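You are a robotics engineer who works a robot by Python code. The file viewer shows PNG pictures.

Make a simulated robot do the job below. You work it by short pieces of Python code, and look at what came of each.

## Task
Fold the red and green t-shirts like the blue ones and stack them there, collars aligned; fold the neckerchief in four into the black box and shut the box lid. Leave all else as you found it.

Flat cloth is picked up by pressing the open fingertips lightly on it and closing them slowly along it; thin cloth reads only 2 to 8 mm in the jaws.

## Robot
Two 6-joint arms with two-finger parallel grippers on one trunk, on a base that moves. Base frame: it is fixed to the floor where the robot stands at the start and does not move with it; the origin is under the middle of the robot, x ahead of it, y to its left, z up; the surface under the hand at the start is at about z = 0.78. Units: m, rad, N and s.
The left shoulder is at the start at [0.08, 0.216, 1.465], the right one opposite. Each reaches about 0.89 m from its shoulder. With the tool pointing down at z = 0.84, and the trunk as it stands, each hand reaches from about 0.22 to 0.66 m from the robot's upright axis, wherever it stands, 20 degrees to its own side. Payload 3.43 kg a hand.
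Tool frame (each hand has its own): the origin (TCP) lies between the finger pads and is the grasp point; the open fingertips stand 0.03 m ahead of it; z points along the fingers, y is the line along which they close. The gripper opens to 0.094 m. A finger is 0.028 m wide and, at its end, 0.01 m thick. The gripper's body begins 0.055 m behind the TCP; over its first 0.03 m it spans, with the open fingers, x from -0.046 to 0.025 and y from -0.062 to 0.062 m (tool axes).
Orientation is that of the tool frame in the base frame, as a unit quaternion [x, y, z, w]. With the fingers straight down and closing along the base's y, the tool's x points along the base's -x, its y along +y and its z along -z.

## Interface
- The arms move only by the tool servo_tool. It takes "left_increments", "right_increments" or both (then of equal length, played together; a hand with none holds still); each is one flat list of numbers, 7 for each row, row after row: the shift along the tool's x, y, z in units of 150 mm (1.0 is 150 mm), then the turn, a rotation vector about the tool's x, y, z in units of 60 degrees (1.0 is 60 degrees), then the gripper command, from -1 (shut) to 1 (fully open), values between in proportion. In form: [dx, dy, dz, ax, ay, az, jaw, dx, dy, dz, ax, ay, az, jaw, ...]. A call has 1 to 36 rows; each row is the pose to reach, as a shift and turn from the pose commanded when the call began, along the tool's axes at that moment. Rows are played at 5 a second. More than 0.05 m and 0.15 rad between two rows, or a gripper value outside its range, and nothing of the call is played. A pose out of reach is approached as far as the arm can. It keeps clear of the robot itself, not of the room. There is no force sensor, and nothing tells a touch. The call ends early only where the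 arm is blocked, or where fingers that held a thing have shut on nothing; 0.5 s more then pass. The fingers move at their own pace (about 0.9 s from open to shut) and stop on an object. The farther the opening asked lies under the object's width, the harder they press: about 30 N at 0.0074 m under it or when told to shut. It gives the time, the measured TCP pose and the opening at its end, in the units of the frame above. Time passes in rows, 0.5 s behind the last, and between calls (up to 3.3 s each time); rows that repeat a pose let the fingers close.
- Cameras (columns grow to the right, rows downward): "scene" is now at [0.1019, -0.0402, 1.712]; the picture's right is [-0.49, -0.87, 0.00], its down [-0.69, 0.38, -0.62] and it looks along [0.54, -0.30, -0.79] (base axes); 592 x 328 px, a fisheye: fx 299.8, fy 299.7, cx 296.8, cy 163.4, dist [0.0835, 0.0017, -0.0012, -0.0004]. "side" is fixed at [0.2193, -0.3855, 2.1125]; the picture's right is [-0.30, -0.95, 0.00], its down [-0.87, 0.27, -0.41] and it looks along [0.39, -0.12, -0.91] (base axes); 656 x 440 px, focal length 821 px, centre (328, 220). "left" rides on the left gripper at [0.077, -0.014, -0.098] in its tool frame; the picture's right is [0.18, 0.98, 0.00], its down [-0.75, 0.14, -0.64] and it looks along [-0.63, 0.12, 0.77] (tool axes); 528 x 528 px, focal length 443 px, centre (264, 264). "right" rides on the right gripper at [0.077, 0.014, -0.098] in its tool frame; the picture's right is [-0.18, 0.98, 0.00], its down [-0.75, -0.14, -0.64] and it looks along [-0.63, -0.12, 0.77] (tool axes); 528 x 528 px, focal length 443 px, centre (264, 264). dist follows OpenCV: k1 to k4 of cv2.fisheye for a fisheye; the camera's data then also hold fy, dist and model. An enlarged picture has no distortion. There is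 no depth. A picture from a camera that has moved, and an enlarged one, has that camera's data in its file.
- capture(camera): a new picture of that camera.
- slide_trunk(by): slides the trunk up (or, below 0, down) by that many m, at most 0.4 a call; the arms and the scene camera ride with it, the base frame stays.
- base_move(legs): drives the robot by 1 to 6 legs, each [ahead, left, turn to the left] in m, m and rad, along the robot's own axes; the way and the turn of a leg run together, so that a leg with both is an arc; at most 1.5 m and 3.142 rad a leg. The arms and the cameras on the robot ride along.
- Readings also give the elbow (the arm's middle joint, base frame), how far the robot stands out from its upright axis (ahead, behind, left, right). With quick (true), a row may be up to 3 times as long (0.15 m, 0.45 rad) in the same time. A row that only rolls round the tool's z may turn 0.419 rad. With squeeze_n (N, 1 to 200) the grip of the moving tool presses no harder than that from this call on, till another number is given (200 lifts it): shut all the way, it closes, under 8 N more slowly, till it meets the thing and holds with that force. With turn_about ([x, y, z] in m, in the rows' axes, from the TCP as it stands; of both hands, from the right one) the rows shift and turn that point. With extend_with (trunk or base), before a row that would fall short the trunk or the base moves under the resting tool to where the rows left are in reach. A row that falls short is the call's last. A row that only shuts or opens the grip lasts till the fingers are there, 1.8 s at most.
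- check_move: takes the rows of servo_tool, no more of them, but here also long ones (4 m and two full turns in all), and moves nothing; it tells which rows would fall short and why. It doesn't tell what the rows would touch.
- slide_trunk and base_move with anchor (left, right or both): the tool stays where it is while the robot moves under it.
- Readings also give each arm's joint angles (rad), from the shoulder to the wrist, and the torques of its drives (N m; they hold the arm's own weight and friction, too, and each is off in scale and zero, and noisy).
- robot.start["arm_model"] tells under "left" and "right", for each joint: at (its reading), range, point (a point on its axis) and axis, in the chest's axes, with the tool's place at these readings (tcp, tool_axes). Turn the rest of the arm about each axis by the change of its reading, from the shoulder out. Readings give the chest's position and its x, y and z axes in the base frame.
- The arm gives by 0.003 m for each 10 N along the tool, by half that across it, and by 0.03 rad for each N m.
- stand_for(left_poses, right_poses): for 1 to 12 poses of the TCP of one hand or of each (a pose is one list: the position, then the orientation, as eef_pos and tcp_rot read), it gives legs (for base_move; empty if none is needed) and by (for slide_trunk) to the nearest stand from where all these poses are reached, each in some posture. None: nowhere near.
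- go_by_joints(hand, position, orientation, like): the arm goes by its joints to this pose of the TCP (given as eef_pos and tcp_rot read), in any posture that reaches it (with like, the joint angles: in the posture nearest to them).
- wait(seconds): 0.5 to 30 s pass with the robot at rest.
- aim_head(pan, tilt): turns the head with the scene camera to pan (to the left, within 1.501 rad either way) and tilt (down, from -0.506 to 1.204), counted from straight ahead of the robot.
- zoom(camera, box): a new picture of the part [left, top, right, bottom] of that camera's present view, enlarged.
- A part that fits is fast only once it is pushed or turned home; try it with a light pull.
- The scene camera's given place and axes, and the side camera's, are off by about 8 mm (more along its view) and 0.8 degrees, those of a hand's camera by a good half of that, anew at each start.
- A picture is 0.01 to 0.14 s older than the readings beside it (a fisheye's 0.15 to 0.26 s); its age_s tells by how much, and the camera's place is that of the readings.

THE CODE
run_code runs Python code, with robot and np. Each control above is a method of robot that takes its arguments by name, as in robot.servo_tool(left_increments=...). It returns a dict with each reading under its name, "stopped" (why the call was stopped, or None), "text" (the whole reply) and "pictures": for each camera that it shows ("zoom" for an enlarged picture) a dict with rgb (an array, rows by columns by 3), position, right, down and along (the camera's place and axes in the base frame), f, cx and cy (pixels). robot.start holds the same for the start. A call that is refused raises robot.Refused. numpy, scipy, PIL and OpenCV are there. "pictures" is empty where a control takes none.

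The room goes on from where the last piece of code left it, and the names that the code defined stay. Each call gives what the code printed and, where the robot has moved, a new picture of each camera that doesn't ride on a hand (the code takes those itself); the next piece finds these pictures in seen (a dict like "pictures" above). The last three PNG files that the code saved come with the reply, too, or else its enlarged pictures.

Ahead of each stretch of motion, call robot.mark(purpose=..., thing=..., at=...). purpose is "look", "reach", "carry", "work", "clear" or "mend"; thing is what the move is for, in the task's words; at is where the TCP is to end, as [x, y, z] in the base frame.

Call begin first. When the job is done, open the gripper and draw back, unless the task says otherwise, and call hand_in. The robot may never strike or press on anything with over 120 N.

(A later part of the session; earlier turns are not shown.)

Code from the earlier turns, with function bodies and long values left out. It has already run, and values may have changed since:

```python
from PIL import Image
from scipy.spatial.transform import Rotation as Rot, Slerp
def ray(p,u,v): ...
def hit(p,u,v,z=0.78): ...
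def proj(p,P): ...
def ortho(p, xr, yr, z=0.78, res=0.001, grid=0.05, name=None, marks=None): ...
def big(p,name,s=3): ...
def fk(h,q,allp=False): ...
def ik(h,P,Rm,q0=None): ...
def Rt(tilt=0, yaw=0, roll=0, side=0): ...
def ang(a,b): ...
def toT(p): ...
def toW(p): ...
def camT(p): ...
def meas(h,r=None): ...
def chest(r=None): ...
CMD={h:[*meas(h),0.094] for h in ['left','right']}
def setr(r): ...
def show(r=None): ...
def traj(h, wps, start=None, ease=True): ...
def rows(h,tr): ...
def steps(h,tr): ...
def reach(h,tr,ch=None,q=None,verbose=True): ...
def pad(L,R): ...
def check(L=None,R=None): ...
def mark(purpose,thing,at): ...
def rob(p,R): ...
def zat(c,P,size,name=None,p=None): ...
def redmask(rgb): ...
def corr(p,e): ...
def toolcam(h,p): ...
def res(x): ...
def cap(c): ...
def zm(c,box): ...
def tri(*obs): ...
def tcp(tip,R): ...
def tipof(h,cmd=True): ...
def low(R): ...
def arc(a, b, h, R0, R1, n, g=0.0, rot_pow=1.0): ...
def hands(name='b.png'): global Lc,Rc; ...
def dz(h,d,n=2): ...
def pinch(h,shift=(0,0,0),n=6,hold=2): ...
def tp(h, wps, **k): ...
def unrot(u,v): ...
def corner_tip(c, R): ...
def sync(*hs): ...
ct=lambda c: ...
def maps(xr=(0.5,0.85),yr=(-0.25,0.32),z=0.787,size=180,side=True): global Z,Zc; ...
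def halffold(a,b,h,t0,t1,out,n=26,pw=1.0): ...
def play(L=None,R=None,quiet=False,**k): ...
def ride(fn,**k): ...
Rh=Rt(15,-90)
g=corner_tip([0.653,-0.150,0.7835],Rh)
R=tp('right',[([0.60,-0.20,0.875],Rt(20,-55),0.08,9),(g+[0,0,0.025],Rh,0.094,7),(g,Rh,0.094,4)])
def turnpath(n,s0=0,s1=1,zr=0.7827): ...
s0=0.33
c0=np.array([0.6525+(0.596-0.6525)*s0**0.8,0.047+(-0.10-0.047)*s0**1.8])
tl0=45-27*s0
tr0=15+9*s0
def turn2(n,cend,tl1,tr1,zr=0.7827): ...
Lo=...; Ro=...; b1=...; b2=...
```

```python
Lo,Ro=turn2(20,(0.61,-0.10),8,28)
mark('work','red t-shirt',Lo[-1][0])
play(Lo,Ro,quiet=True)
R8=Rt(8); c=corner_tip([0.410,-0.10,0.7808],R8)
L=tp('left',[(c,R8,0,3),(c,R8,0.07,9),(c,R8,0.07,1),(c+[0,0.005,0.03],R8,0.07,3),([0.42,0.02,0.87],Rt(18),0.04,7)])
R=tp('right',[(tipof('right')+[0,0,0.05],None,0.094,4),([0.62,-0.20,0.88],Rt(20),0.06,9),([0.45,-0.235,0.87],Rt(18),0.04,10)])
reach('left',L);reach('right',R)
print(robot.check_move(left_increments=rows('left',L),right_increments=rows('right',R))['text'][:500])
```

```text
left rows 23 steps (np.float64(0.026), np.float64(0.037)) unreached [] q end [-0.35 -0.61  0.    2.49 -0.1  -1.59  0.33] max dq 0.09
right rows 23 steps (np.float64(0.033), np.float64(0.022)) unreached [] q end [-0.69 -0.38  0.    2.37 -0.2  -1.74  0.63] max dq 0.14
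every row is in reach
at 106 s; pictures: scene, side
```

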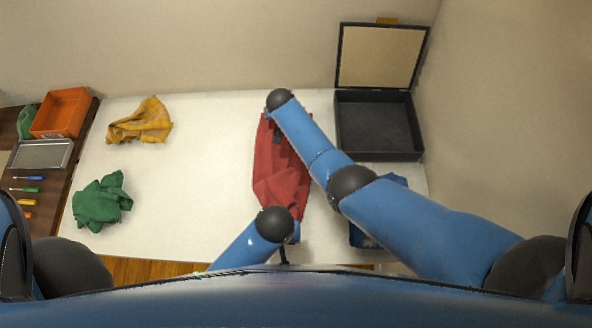

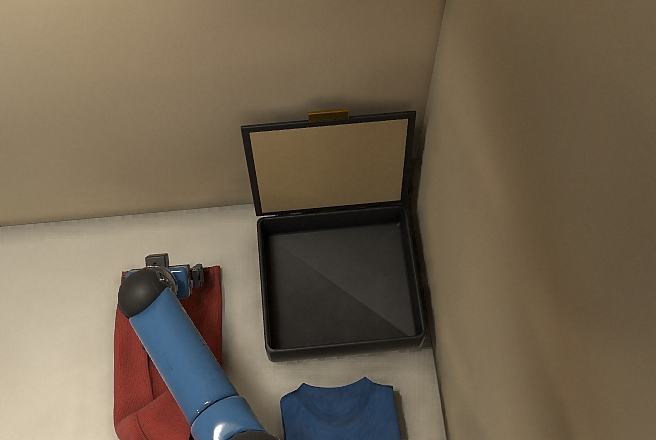

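```python
mark('mend','red t-shirt',L[-1][0])
play(L,R); hands(); maps(xr=(0.35,0.87),yr=(-0.28,0.08),size=170,side=False)
Za=zat('scene',[0.47,-0.10,0.79],80,'c.png')
```

```text
left at [0.4104 0.0194 0.8983] off cmd [-0.3 -0.6 -0.2] rot err [-0.1  0.2 -0.3] gap 0.0403 tq [2.37, -2.07, 0.1, 6.8, -0.15, 0.03, 0.32]
right at [ 0.4407 -0.2355  0.8988] off cmd [-0.  -0.5  0.3] rot err [ 0.  -0.2  0.1] gap 0.0403 tq [-0.12, 2.41, -0.22, 7.33, -0.05, 0.24, -0.04]
stopped None | chest [ 0.139 -0.15   1.349] clock 110.8
at 111 s; pictures: scene, side, b.png, a.png, c.png
```

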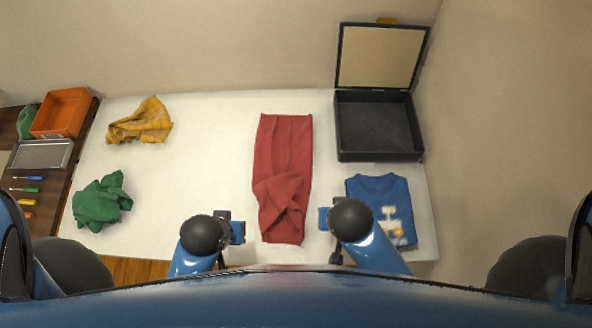

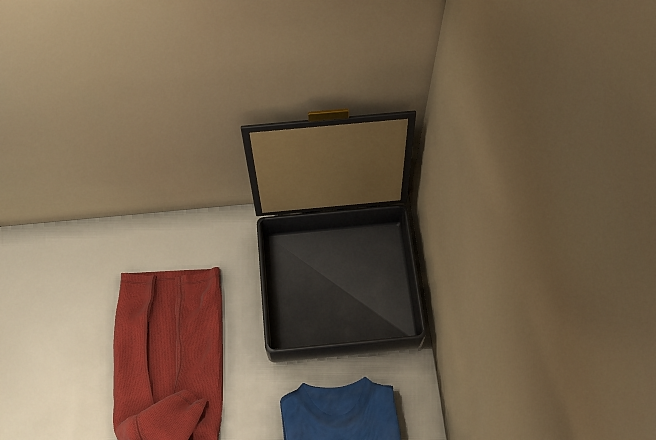

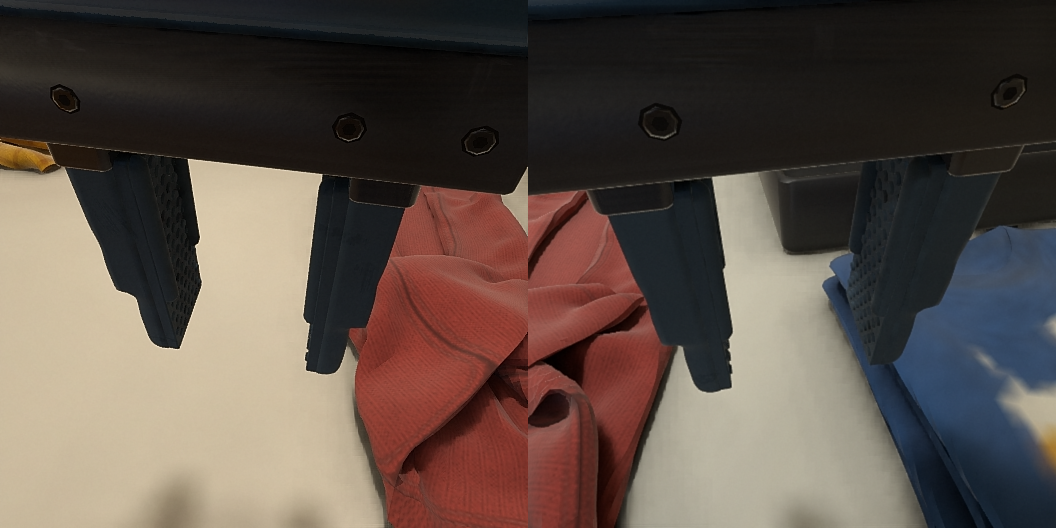

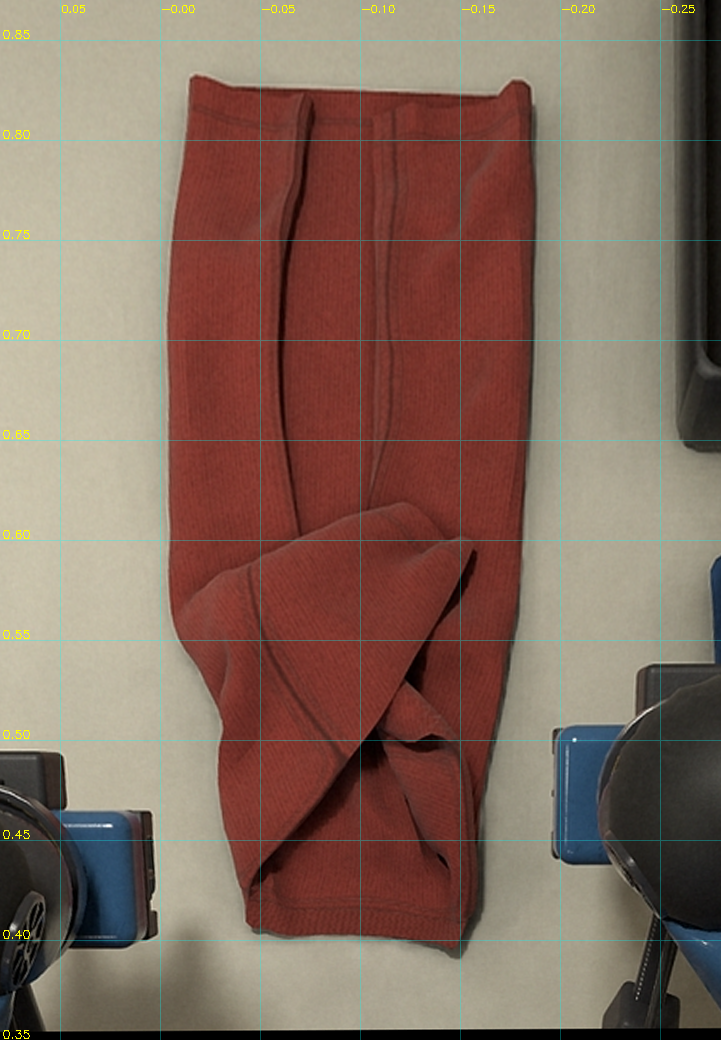

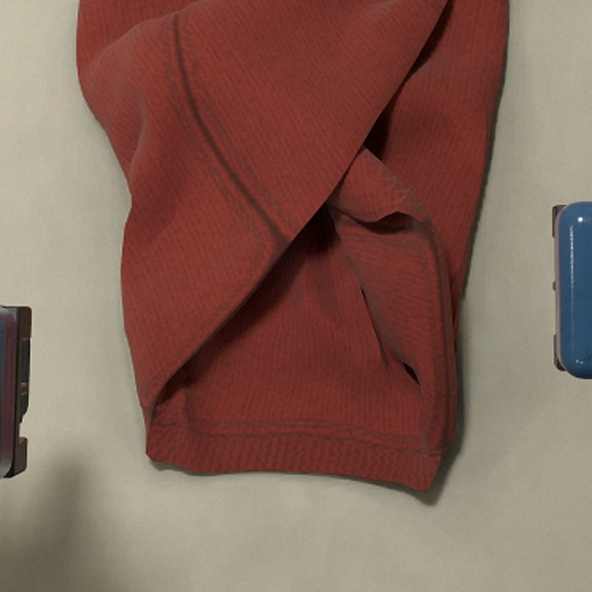

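```python
zl=zm('left',[0,0,300,300]); zr=zm('right',[280,0,528,300])
Image.fromarray(zl['rgb'][::-1,::-1]).save('a.png');Image.fromarray(zr['rgb'][::-1,::-1]).save('b.png')
print(zl['rgb'].shape,zr['rgb'].shape)
```

```text
(528, 528, 3) (528, 528, 3)
at 111 s; pictures: a.png, b.png
```

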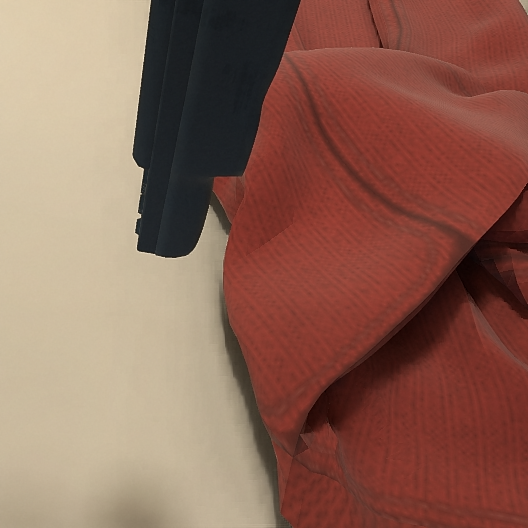

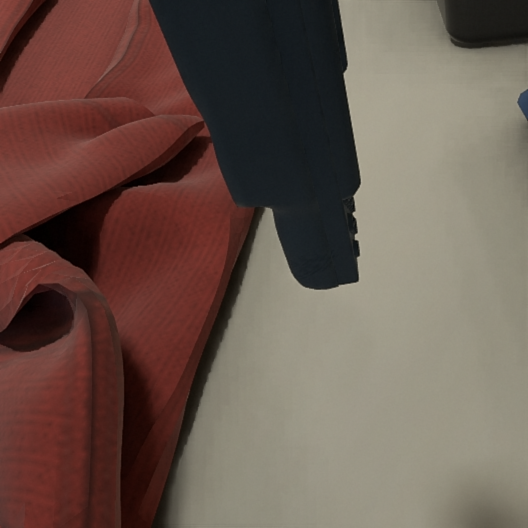

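```python
sync()
R8=Rt(8)
L=tp('left',[([0.482,-0.072,0.83],R8,0.008,7),([0.482,-0.072,0.7905],R8,0.008,4),([0.442,-0.036,0.7895],R8,0.008,7),([0.438,-0.030,0.82],R8,0.008,3),([0.42,0.03,0.86],Rt(15),0.03,5)])
reach('left',L)
mark('mend','red t-shirt',L[-9][0])
play(L,None,quiet=True)
R=tp('right',[([0.44,-0.125,0.83],R8,0.0,7),([0.438,-0.122,0.7875],R8,0.0,4),([0.428,-0.168,0.7875],R8,0.0,7),([0.428,-0.168,0.825],R8,0.0,3),([0.43,-0.23,0.865],Rt(15),0.03,5)])
reach('right',R)
mark('mend','red t-shirt',R[-9][0])
play(None,R); hands(); maps(xr=(0.35,0.87),yr=(-0.28,0.08),size=170,side=False)
Za=zat('scene',[0.47,-0.10,0.79],80,'c.png')
```

```text
left rows 26 steps (np.float64(0.025), np.float64(0.037)) unreached [] q end [-0.26 -0.58  0.    2.46 -0.06 -1.63  0.24] max dq 0.08
right rows 26 steps (np.float64(0.024), np.float64(0.037)) unreached [] q end [-0.73 -0.39  0.    2.37 -0.18 -1.78  0.68] max dq 0.07
left at [0.4119 0.0301 0.8892] off cmd [-0.4  0.1  0.2] rot err [ 0.3  0.  -0.3] gap 0.0305 tq [2.58, -2.19, -0.18, 7.42, 0.01, 0.02, 0.17]
right at [ 0.4219 -0.2295  0.8944] off cmd [-0.4  0.5  0.4] rot err [0.1 0.1 0.1] gap 0.0297 tq [-1.16, 2.22, -0.22, 7.44, -0.21, 0.26, 0.08]
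stopped None | chest [ 0.139 -0.15   1.349] clock 122.1
at 122 s; pictures: scene, side, b.png, a.png, c.png
```

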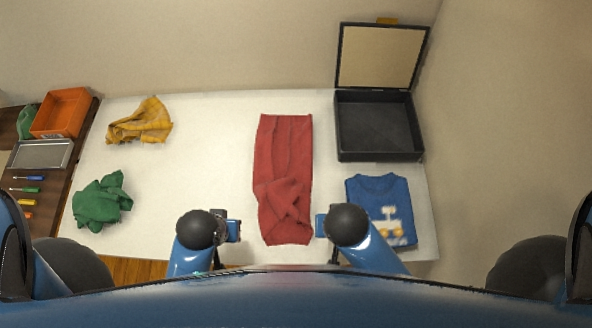

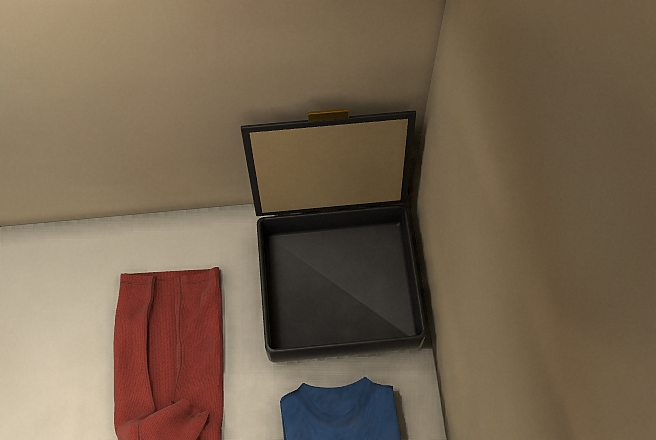

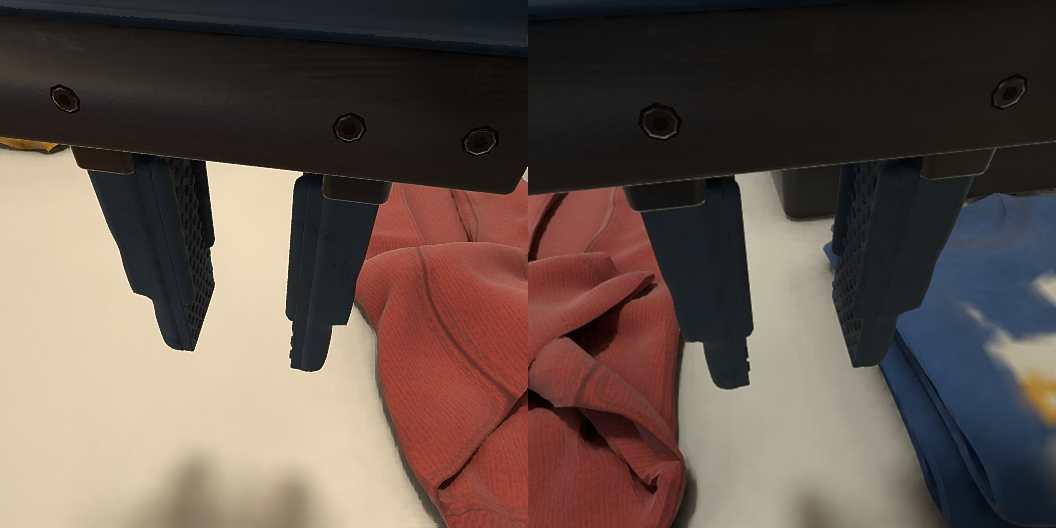

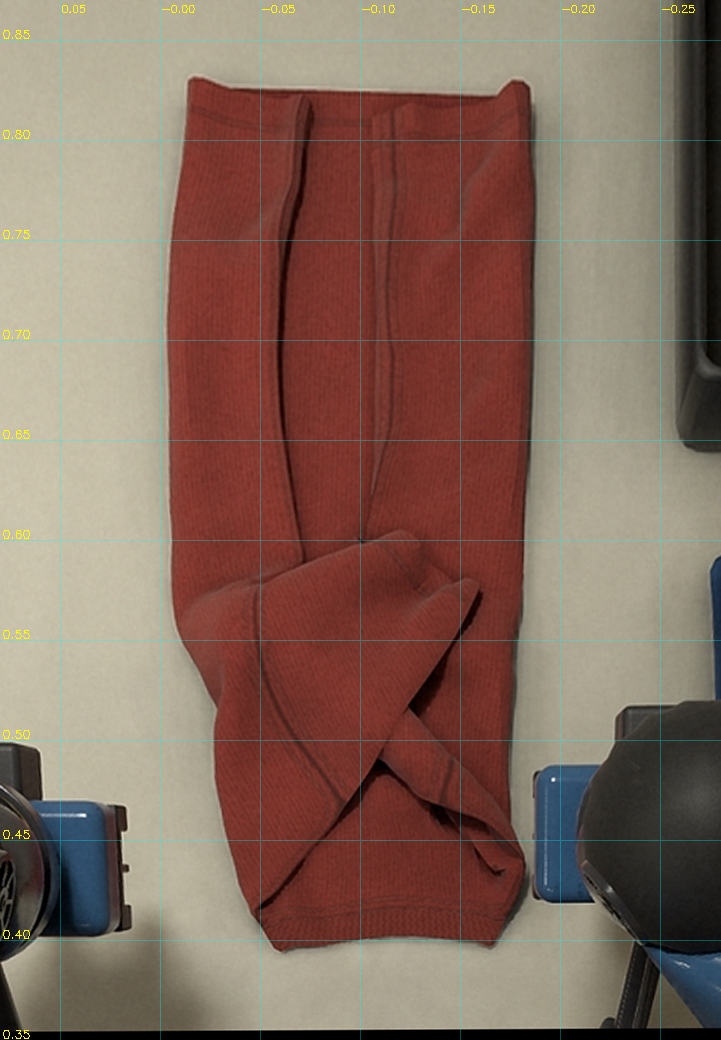

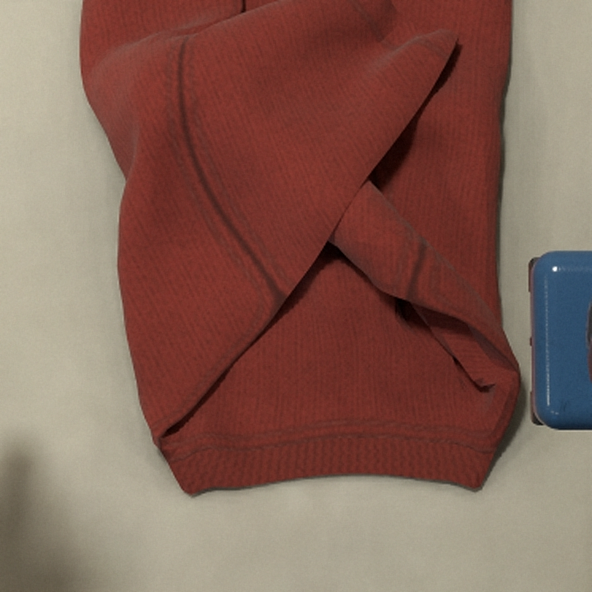

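```python
sync()
L=tp('left',[([0.474,-0.066,0.83],R8,0.004,7),([0.474,-0.066,0.7872],R8,0.004,4),([0.452,-0.018,0.7868],R8,0.004,8),([0.45,-0.016,0.82],R8,0.004,3),([0.42,0.02,0.86],Rt(15),0.03,5)])
reach('left',L)
mark('mend','red t-shirt',L[-9][0])
play(L,None); hands(); maps(xr=(0.35,0.87),yr=(-0.28,0.08),size=170,side=False)
Za=zat('scene',[0.47,-0.10,0.79],80,'c.png')
```

```text
left rows 27 steps (np.float64(0.024), np.float64(0.036)) unreached [] q end [-0.32 -0.57  0.    2.46 -0.08 -1.64  0.3 ] max dq 0.07
left at [0.4121 0.0205 0.8895] off cmd [-0.1  0.5  0.5] rot err [ 0.2  0.2 -0.2] gap 0.03 tq [2.35, -2.06, 0.22, 7.28, -0.08, -0.04, 0.26]
right at [ 0.4221 -0.2293  0.894 ] off cmd [ 0.3  0.2 -0.4] rot err [0.  0.1 0.1] gap 0.0297 tq [-0.62, 1.89, -0.05, 7.79, -0.12, 0.24, 0.01]
stopped None | chest [ 0.139 -0.15   1.349] clock 127.9
at 128 s; pictures: scene, side, b.png, a.png, c.png
```

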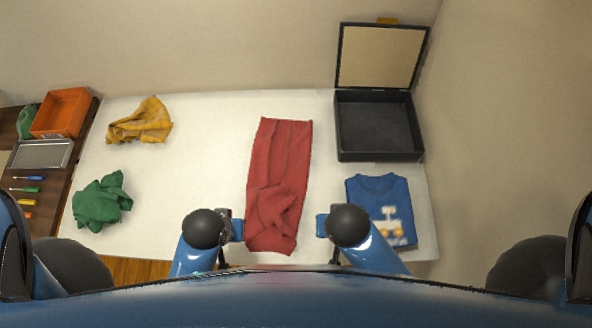

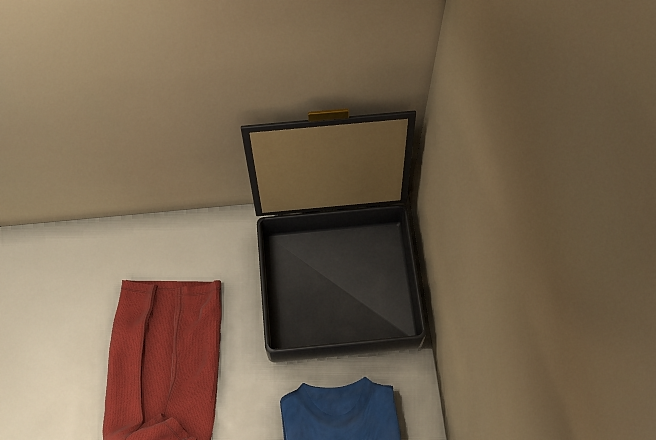

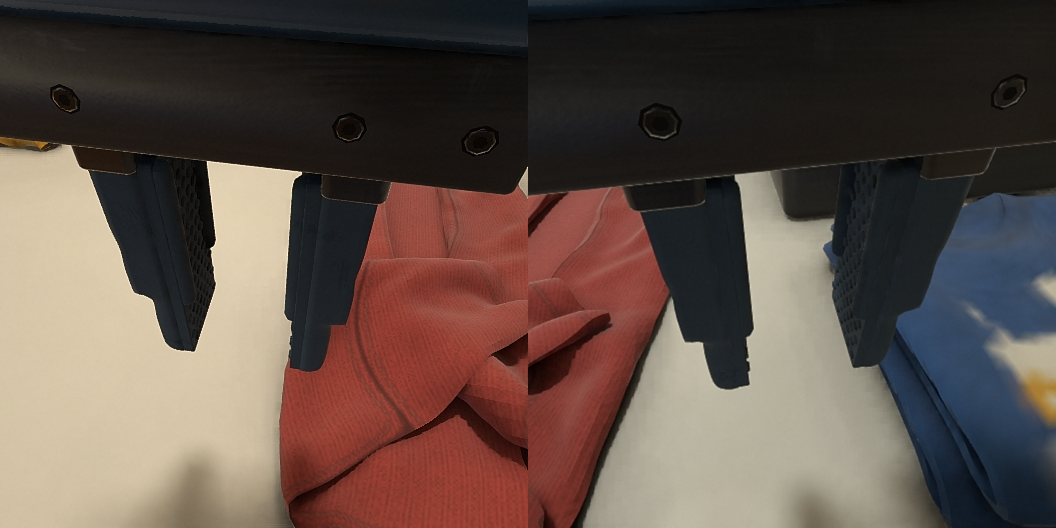

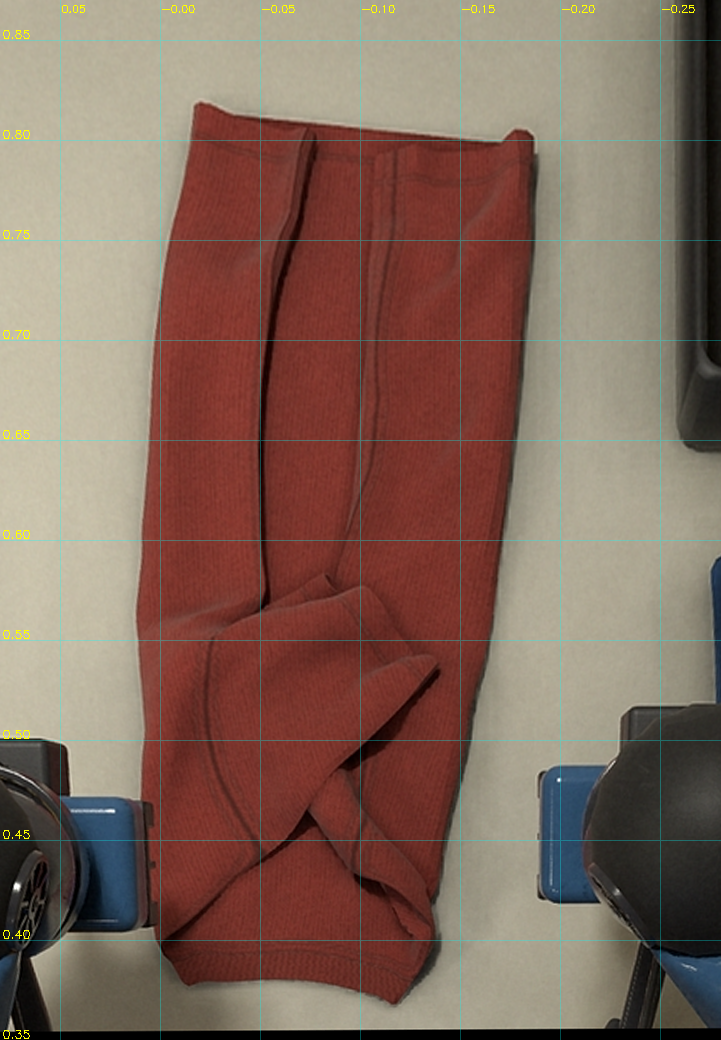

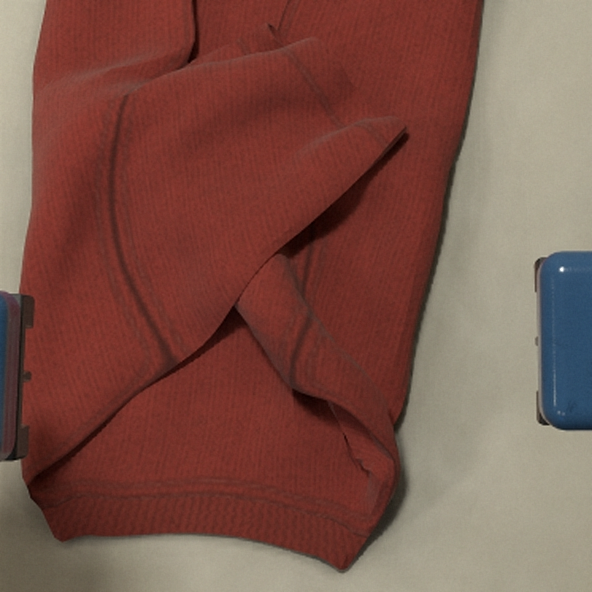

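```python
sync()
GL,GR=Rt(18,-82),Rt(18,80)
gl=corner_tip([0.420,-0.008,0.7865],GL); gr=corner_tip([0.421,-0.129,0.7865],GR)
L=tp('left',[(gl+[0,0.004,0.04],GL,0.042,14),(gl,GL,0.042,5)]); R=tp('right',[(gr+[0,-0.004,0.04],GR,0.042,14),(gr,GR,0.042,5)])
reach('left',L);reach('right',R)
t=robot.check_move(left_increments=rows('left',L),right_increments=rows('right',R))['text']; print(t[:500])
if t.startswith('every'):
    mark('reach','red t-shirt',L[-1][0])
    play(L,R); hands()
```

```text
left rows 19 steps (np.float64(0.011), np.float64(0.152)) unreached [] q end [-0.08 -0.45  0.    2.16  0.31 -1.64 -1.32] max dq 0.18
right rows 19 steps (np.float64(0.011), np.float64(0.149)) unreached [] q end [-0.74 -0.26  0.    2.03  0.19 -1.51 -0.64] max dq 0.14
every row is in reach
left at [ 0.4202 -0.0113  0.8185] off cmd [-0.2 -0.2 -0.5] rot err [0.1 0.2 0. ] gap 0.041 tq [2.91, -0.1, 0.36, 6.72, 0.36, -0.12, 0.18]
right at [ 0.4219 -0.1267  0.8186] off cmd [ 0.4 -0.7 -0.4] rot err [-0.2  0.2 -0. ] gap 0.0418 tq [-0.54, 3.61, -0.04, 8.1, 0.26, 0.24, 0.04]
stopped None | chest [ 0.139 -0.15   1.349] clock 132.9
at 133 s; pictures: scene, side, b.png
```

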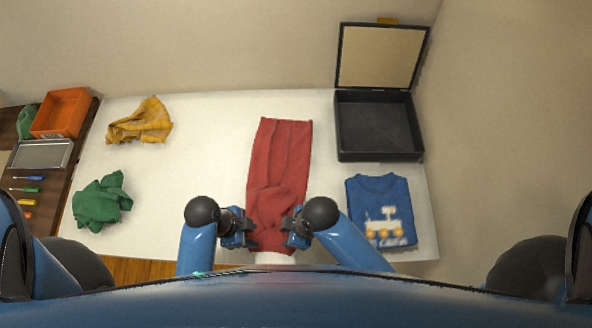

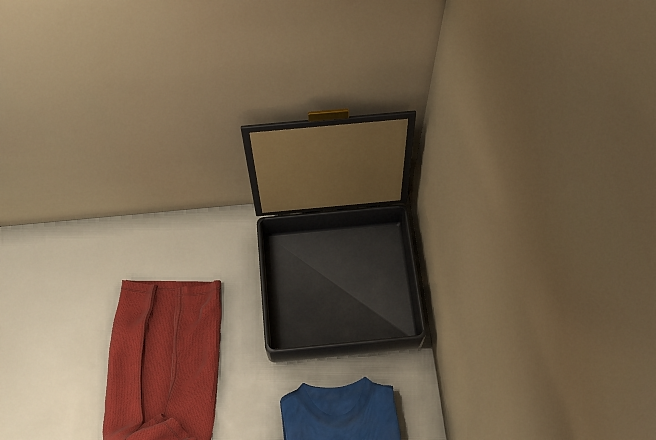

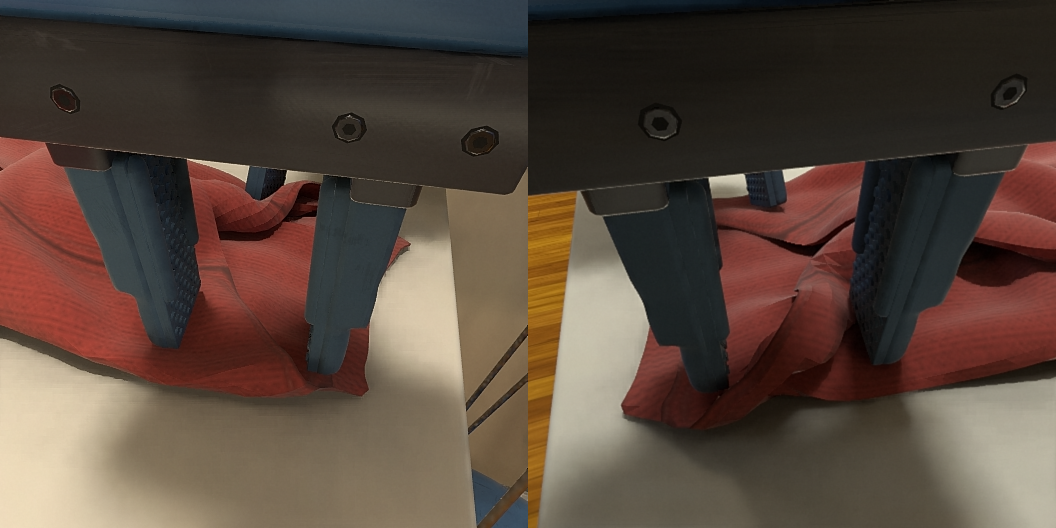

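```python
mark('work','red t-shirt',CMD['left'][0])
play(pinch('left',n=6),pinch('right',n=6))
a,b=tipof('left'),tipof('right')
GL2,GR2=Rt(12,-88),Rt(12,86)
o=Rot.from_euler('y',-8,degrees=True).as_matrix()
L=tp('left',[(a+[0.025,0.012,0.07],o@GL2,0,7)]); R=tp('right',[(b+[0.025,-0.018,0.07],o@GR2,0,7)])
reach('left',L);reach('right',R)
play(L,R); hands(); Za=zat('scene',[0.5,-0.07,0.82],110,'a.png'); print(tipof('left'),tipof('right'))
```

```text
left at [ 0.4206 -0.0111  0.8188] off cmd [ 0.1 -0.  -0.2] rot err [0.1 0.1 0. ] gap 0.0025 tq [2.66, -0.5, 0.1, 6.52, 0.37, -0.29, 0.21]
right at [ 0.4218 -0.1262  0.8192] off cmd [ 0.3 -0.2  0.2] rot err [-0.2  0.1 -0.1] gap 0.0065 tq [-0.52, 3.98, -0.01, 7.47, 0.23, 0.18, -0.01]
stopped None | chest [ 0.139 -0.15   1.349] clock 145.9
left rows 7 steps (np.float64(0.016), np.float64(0.042)) unreached [] q end [-0.14 -0.41  0.    2.37  0.19 -1.78 -1.36] max dq 0.04
right rows 7 steps (np.float64(0.016), np.float64(0.041)) unreached [] q end [-0.75 -0.21  0.    2.22  0.05 -1.75 -0.75] max dq 0.05
left at [ 0.4427 -0.0036  0.8891] off cmd [ 0.3 -1.6 -0.4] rot err [-0.1  0.2 -0.2] gap 0.0025 tq [3.28, 0.8, -0.1, 7.43, -0.83, -0.26, 0.17]
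right at [ 0.4437 -0.1404  0.8903] off cmd [0.1 0.6 0.8] rot err [ 0.   0.3 -0.1] gap 0.0035 tq [0.31, 3.61, -0.1, 7.16, -0.69, -0.48, -0.04]
stopped None | chest [ 0.14  -0.149  1.349] clock 147.8
[ 0.4467207  -0.00824341  0.86051722] [ 0.44814694 -0.1348241   0.86051722]
at 148 s; pictures: scene, side, b.png, a.png
```

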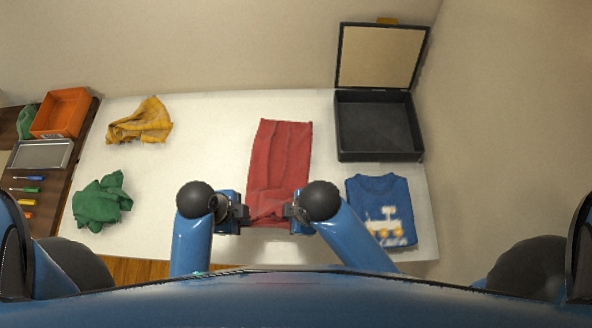

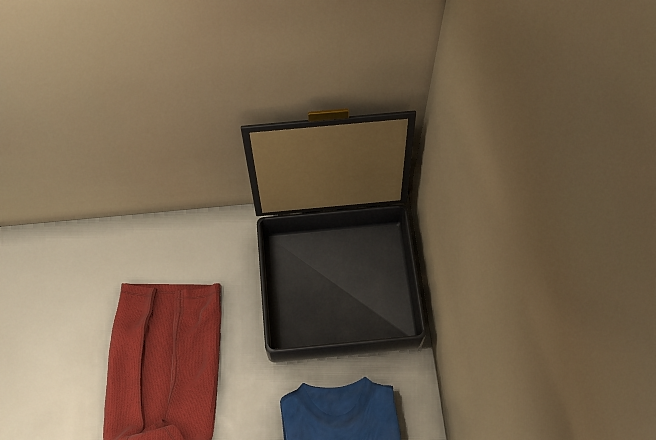

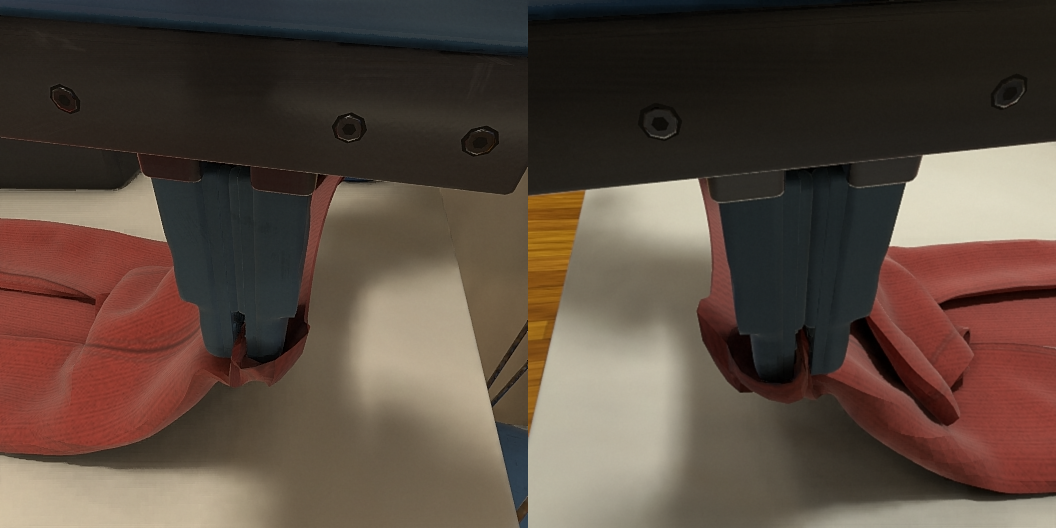

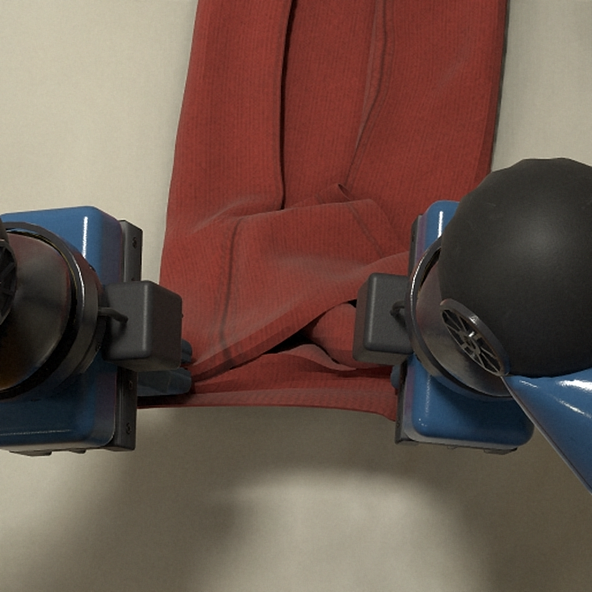

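```python
def Ry(t): return Rot.from_euler('y',-t,degrees=True).as_matrix()
def Rz(t): return Rot.from_euler('z',t,degrees=True).as_matrix()
def pairwps(pts,hw,RL0,RR0):
    Lw=[];Rw=[]
    for c,yaw,tilt,n in pts:
        d=Rz(yaw)@np.array([0,hw,0]); M=Rz(yaw)@Ry(tilt)
        Lw.append((np.array(c)+d,M@RL0,0,n)); Rw.append((np.array(c)-d,M@RR0,0,n))
    return Lw,Rw
Lw,Rw=pairwps([([0.52,-0.078,0.925],-3,24,6),([0.62,-0.086,0.935],-4,22,6),([0.72,-0.094,0.885],-4,6,6),([0.775,-0.098,0.822],-4,-10,6)],0.061,GL2,GR2)
L=tp('left',Lw);R=tp('right',Rw); reach('left',L);reach('right',R)
t=robot.check_move(left_increments=rows('left',L),right_increments=rows('right',R))['text']; print(t[:500])
```

```text
left rows 24 steps (np.float64(0.022), np.float64(0.068)) unreached [] q end [-0.1   0.86  0.    0.54  0.21 -1.56 -1.51] max dq 0.21
right rows 24 steps (np.float64(0.022), np.float64(0.068)) unreached [] q end [-0.26  0.85  0.    0.55  0.25 -1.49 -1.18] max dq 0.2
every row is in reach
at 148 s; pictures: scene, side
```

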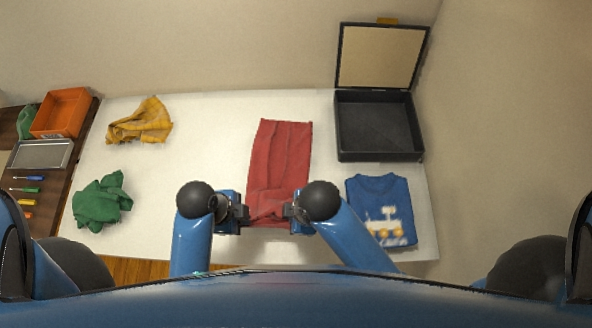

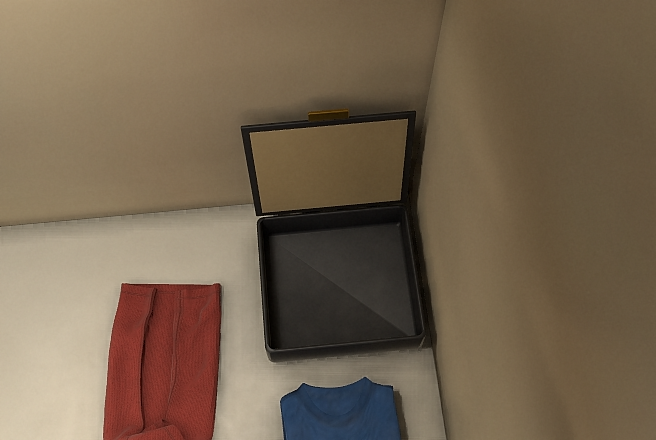

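```python
mark('work','red t-shirt',L[-1][0])
play(L,R); hands(); maps(xr=(0.5,0.9),yr=(-0.26,0.08),z=0.8,size=130)
```

```text
left at [ 0.7843 -0.0335  0.8509] off cmd [-0.2 -2.2 -0. ] rot err [-0.3 -0.1 -0.3] gap 0.0025 tq [4.43, 21.89, 0.12, 6.6, -0.35, -0.5, 0.22]
right at [ 0.7754 -0.1649  0.8511] off cmd [0.5 0.5 0.1] rot err [ 0.  -0.2 -0.1] gap 0.0035 tq [1.19, 19.91, -0.12, 7.08, -0.32, -0.35, 0.01]
stopped None | chest [ 0.14  -0.15   1.349] clock 153.0
at 153 s; pictures: scene, side, b.png, a.png, c.png
```

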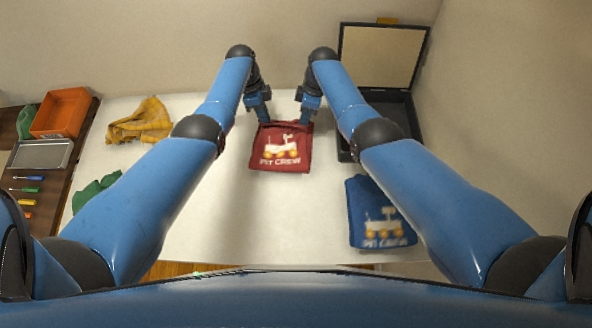

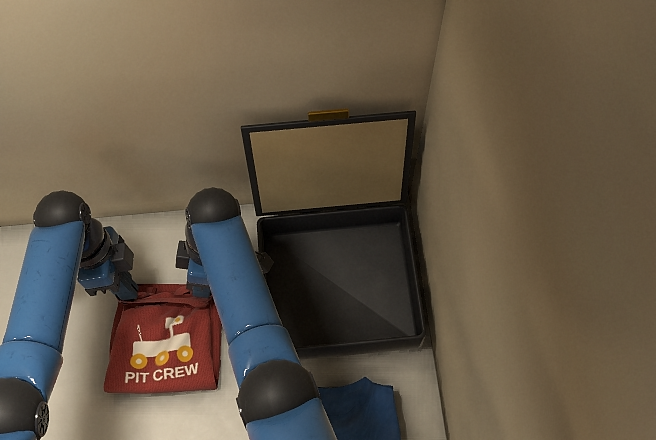

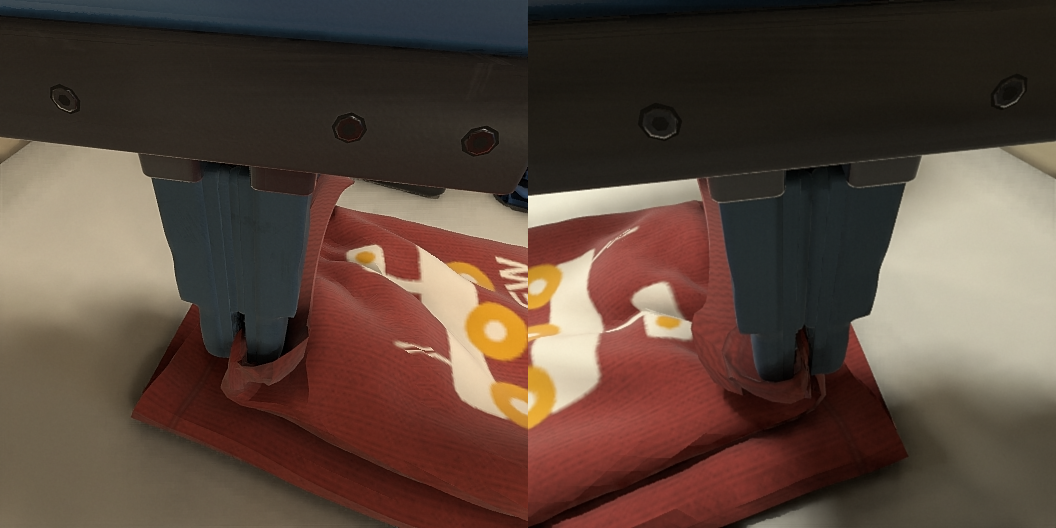

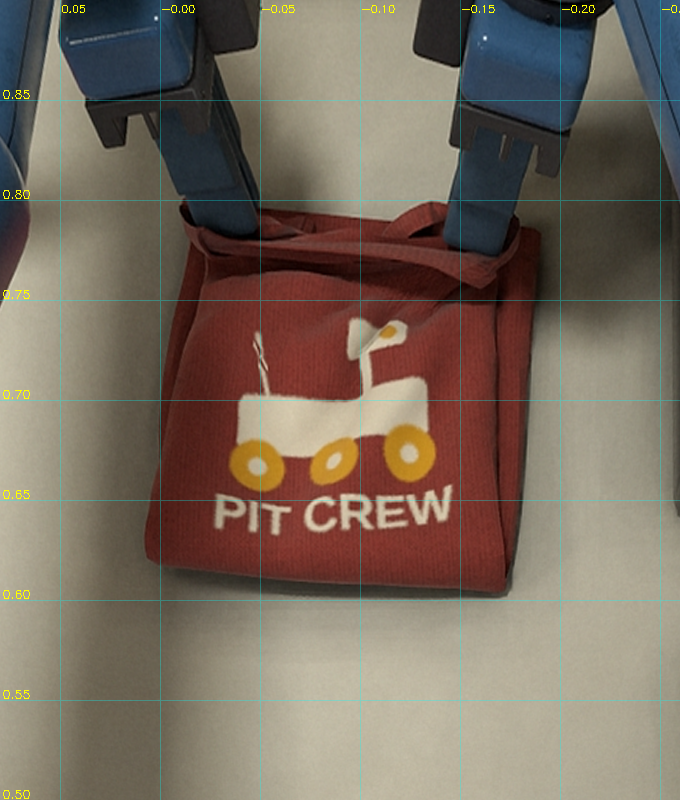

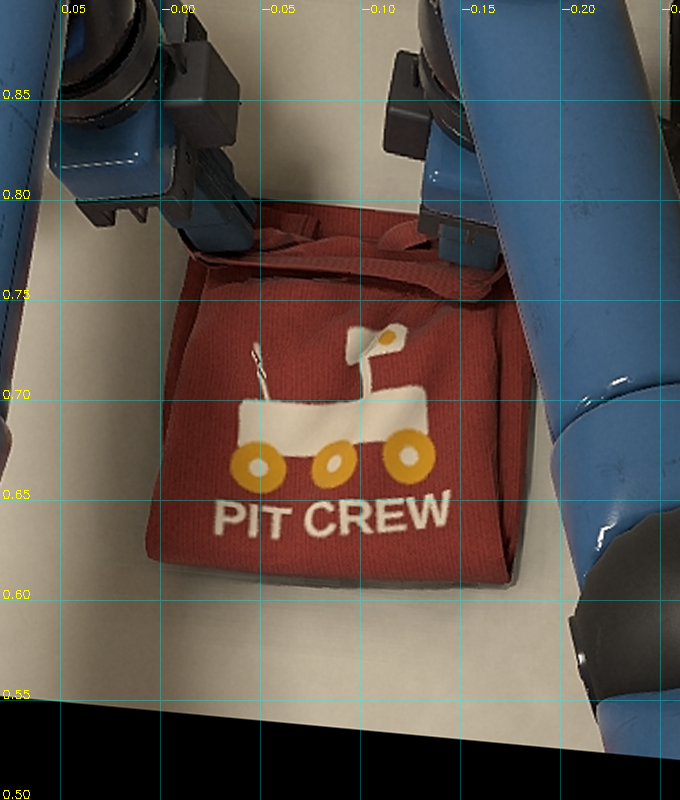

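```python
a,b=tipof('left'),tipof('right')
L=tp('left',[(a+[0.006,-0.002,-0.004],None,0.008,2),(a+[0.02,-0.002,-0.002],Ry(6)@CMD['left'][1],0.022,3),(a+[0.03,0.005,0.05],Ry(22)@CMD['left'][1],0.03,5)])
R=tp('right',[(b+[0.006,0.002,-0.004],None,0.008,2),(b+[0.02,0.002,-0.002],Ry(6)@CMD['right'][1],0.022,3),(b+[0.03,-0.005,0.05],Ry(22)@CMD['right'][1],0.03,5)])
b1,_=reach('left',L);b2,_=reach('right',R)
if not b1 and not b2:
    mark('clear','red t-shirt',L[-1][0])
    play(L,R); hands(); maps(xr=(0.5,0.9),yr=(-0.26,0.08),z=0.8,size=130)
```

```text
left rows 10 steps (np.float64(0.015), np.float64(0.073)) unreached [] q end [-0.1   0.58  0.    1.21  0.18 -1.57 -1.51] max dq 0.18
right rows 10 steps (np.float64(0.015), np.float64(0.073)) unreached [] q end [-0.27  0.58  0.    1.2   0.15 -1.49 -1.17] max dq 0.17
left at [ 0.8036 -0.0276  0.8998] off cmd [ 0.3 -1.3 -1. ] rot err [ 0.1  0.2 -0.3] gap 0.031 tq [2.4, 20.15, 0.48, 6.74, 0.3, 0.06, 0.21]
right at [ 0.7941 -0.1708  0.8993] off cmd [ 0.3 -0.4 -1.1] rot err [-0.   0.1  0. ] gap 0.0285 tq [-0.6, 18.47, -0.17, 7.6, 0.25, 0.34, 0.01]
stopped None | chest [ 0.14  -0.15   1.349] clock 155.6
at 156 s; pictures: scene, side, b.png, a.png, c.png
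```

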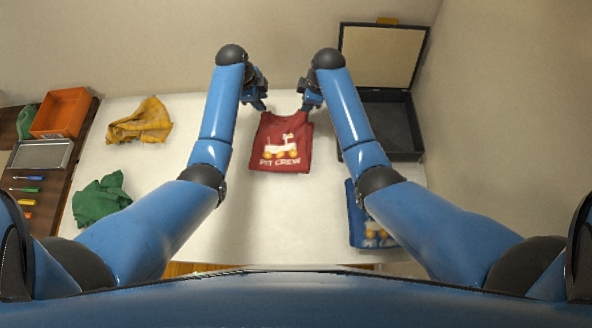

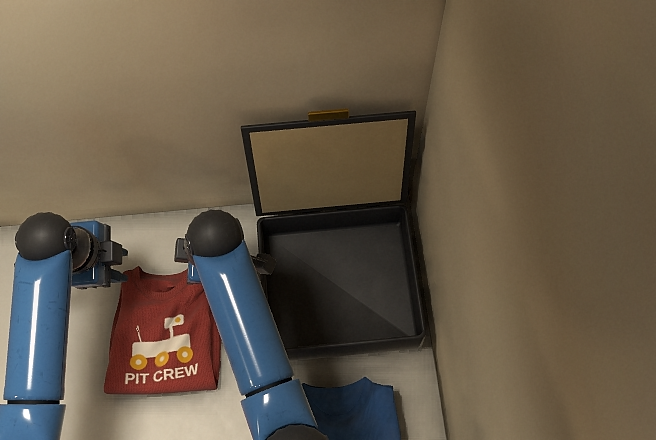

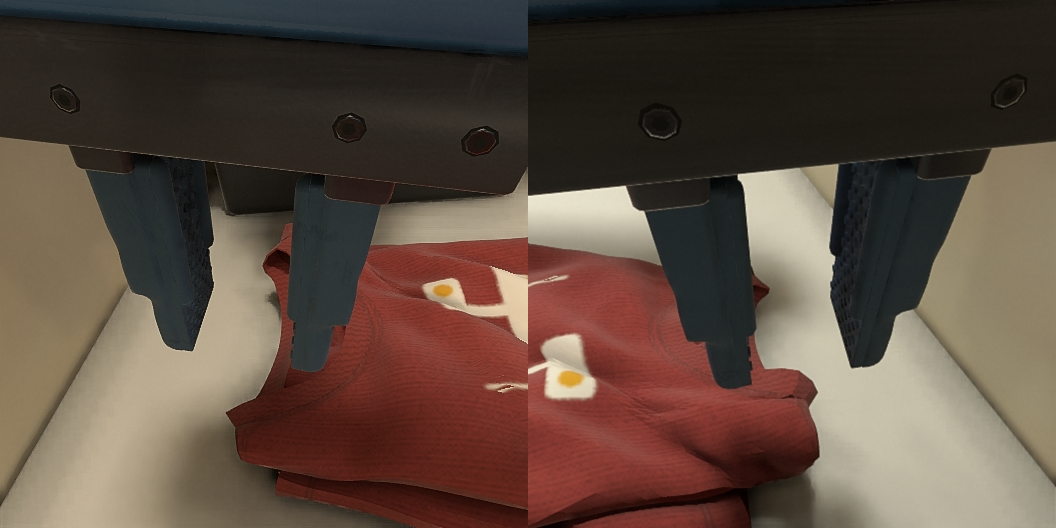

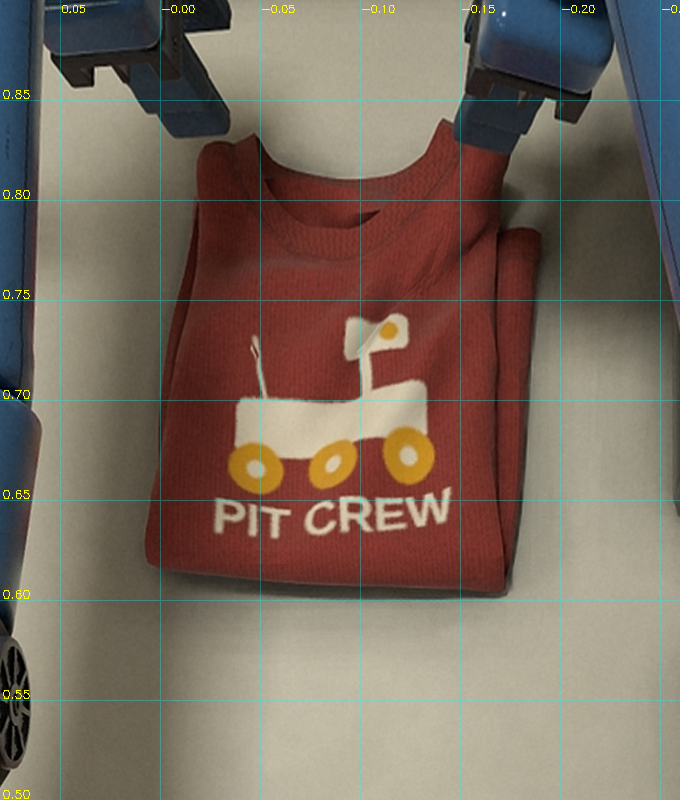

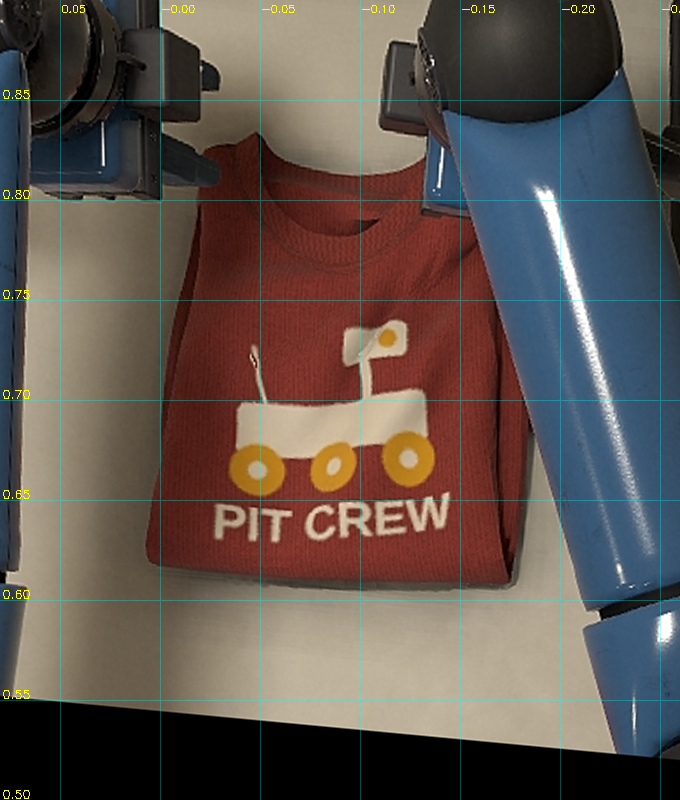

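```python
PL,PR=Rt(10,-90),Rt(-10,90)
def pairtraj(pts,hw,RL0,RR0,start=None):
    Lw,Rw=pairwps(pts,hw,RL0,RR0)
    if start is None: return tp('left',Lw),tp('right',Rw)
    o=[]
    for W in (Lw,Rw):
        tr=traj('left',W[1:],start=(W[0][0],W[0][1],0)); o.append([(tcp(p,R),R,g) for p,R,g in tr])
    return o
pts=[([0.612,-0.084,0.79],-3,35,1),([0.66,-0.088,0.92],-3,35,6),([0.74,-0.10,1.03],-2,42,6),([0.68,-0.22,1.09],0,50,6),([0.61,-0.368,1.07],0,50,6),([0.575,-0.368,1.01],0,48,4),([0.48,-0.368,0.92],0,45,6),([0.385,-0.368,0.835],0,55,6)]
Lp,Rp=pairtraj(pts,0.068,PL,PR,start=True)
for u0,v0,cz in [(0.0,-0.17,1.35),(0.0,-0.17,1.42),(0.04,-0.17,1.42),(0.04,-0.17,1.46)]:
    ch=(np.array([u0,v0,cz]),np.eye(3))
    for h,T in (('left',Lp),('right',Rp)):
        b,qs=reach(h,T,ch,verbose=False); print(u0,cz,h,[(i,float(e)) for i,e in b],qs[-1].round(2))
```

```text
0.0 1.35 left [] [-1.21 -0.08  0.    1.71 -0.86 -1.14 -0.28]
0.0 1.35 right [] [ 0.08 -0.67  0.    2.12 -0.22 -0.5  -1.42]
0.0 1.42 left [] [-1.21 -0.05  0.    1.46 -0.96 -1.01 -0.08]
0.0 1.42 right [] [ 0.08 -0.6   0.    1.86 -0.35 -0.31 -1.28]
0.04 1.42 left [] [-1.33 -0.08  0.    1.49 -0.98 -1.1  -0.  ]
0.04 1.42 right [] [ 0.13 -0.7   0.    1.89 -0.3  -0.23 -1.35]
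0.04 1.46 left [] [-1.33 -0.04  0.    1.31 -1.04 -1.03  0.13]
0.04 1.46 right [] [ 0.13 -0.64  0.    1.73 -0.53 -0.14 -1.12]
at 156 s; pictures: none, as the robot has not moved
```

```python
mark('reach','red t-shirt',[0.64,-0.05,0.90])
r=ride(robot.base_move,legs=[[-0.155,-0.02,0.0]]); show(); print(r['stands out'])
def chk(L=None,R=None,pr=True):
    L,R=pad(L,R); kw={}
    n=len(L or R); idx=list(range(n)) if n<=36 else sorted(set(np.round(np.linspace(0,n-1,36)).astype(int)))
    if L: kw['left_increments']=rows('left',[L[i] for i in idx])
    if R: kw['right_increments']=rows('right',[R[i] for i in idx])
    t=robot.check_move(**kw)['text']
    if pr: print(t[:600])
    return t.startswith('every')
chk(Lp,Rp)
maps(xr=(0.5,0.9),yr=(-0.26,0.08),z=0.795,size=130,side=False); hands()
```

```text
left at [ 0.6471 -0.0481  0.9012] off cmd [0. 0. 0.] rot err [ 0.   0.2 -0.3] gap 0.031 tq [3.04, 19.64, 0.02, 7.73, 0.27, 0.09, 0.25]
right at [ 0.6376 -0.1911  0.9007] off cmd [0. 0. 0.] rot err [0.  0.1 0. ] gap 0.0285 tq [-0.55, 17.66, -0.05, 8.24, 0.19, 0.38, 0.03]
stopped None | chest [-0.018 -0.17   1.349] clock 157.6
[0.7, 0.36, 0.34, 0.37]
left hand would fall short: row 34, 35, 36 (row 34: the arm would meet the robot's body; short by 0.021 m and 0.035 rad; no clear posture reaches the last pose from here; it does with the base -0.1 m ahead and 0.0 to the left; it does with the tool turned by [-0.14, 0.035, -0.209] rad about the base axes; with extend_with the robot looks for a place from which the rows are in reach)
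at 158 s; pictures: scene, side, a.png, b.png
```

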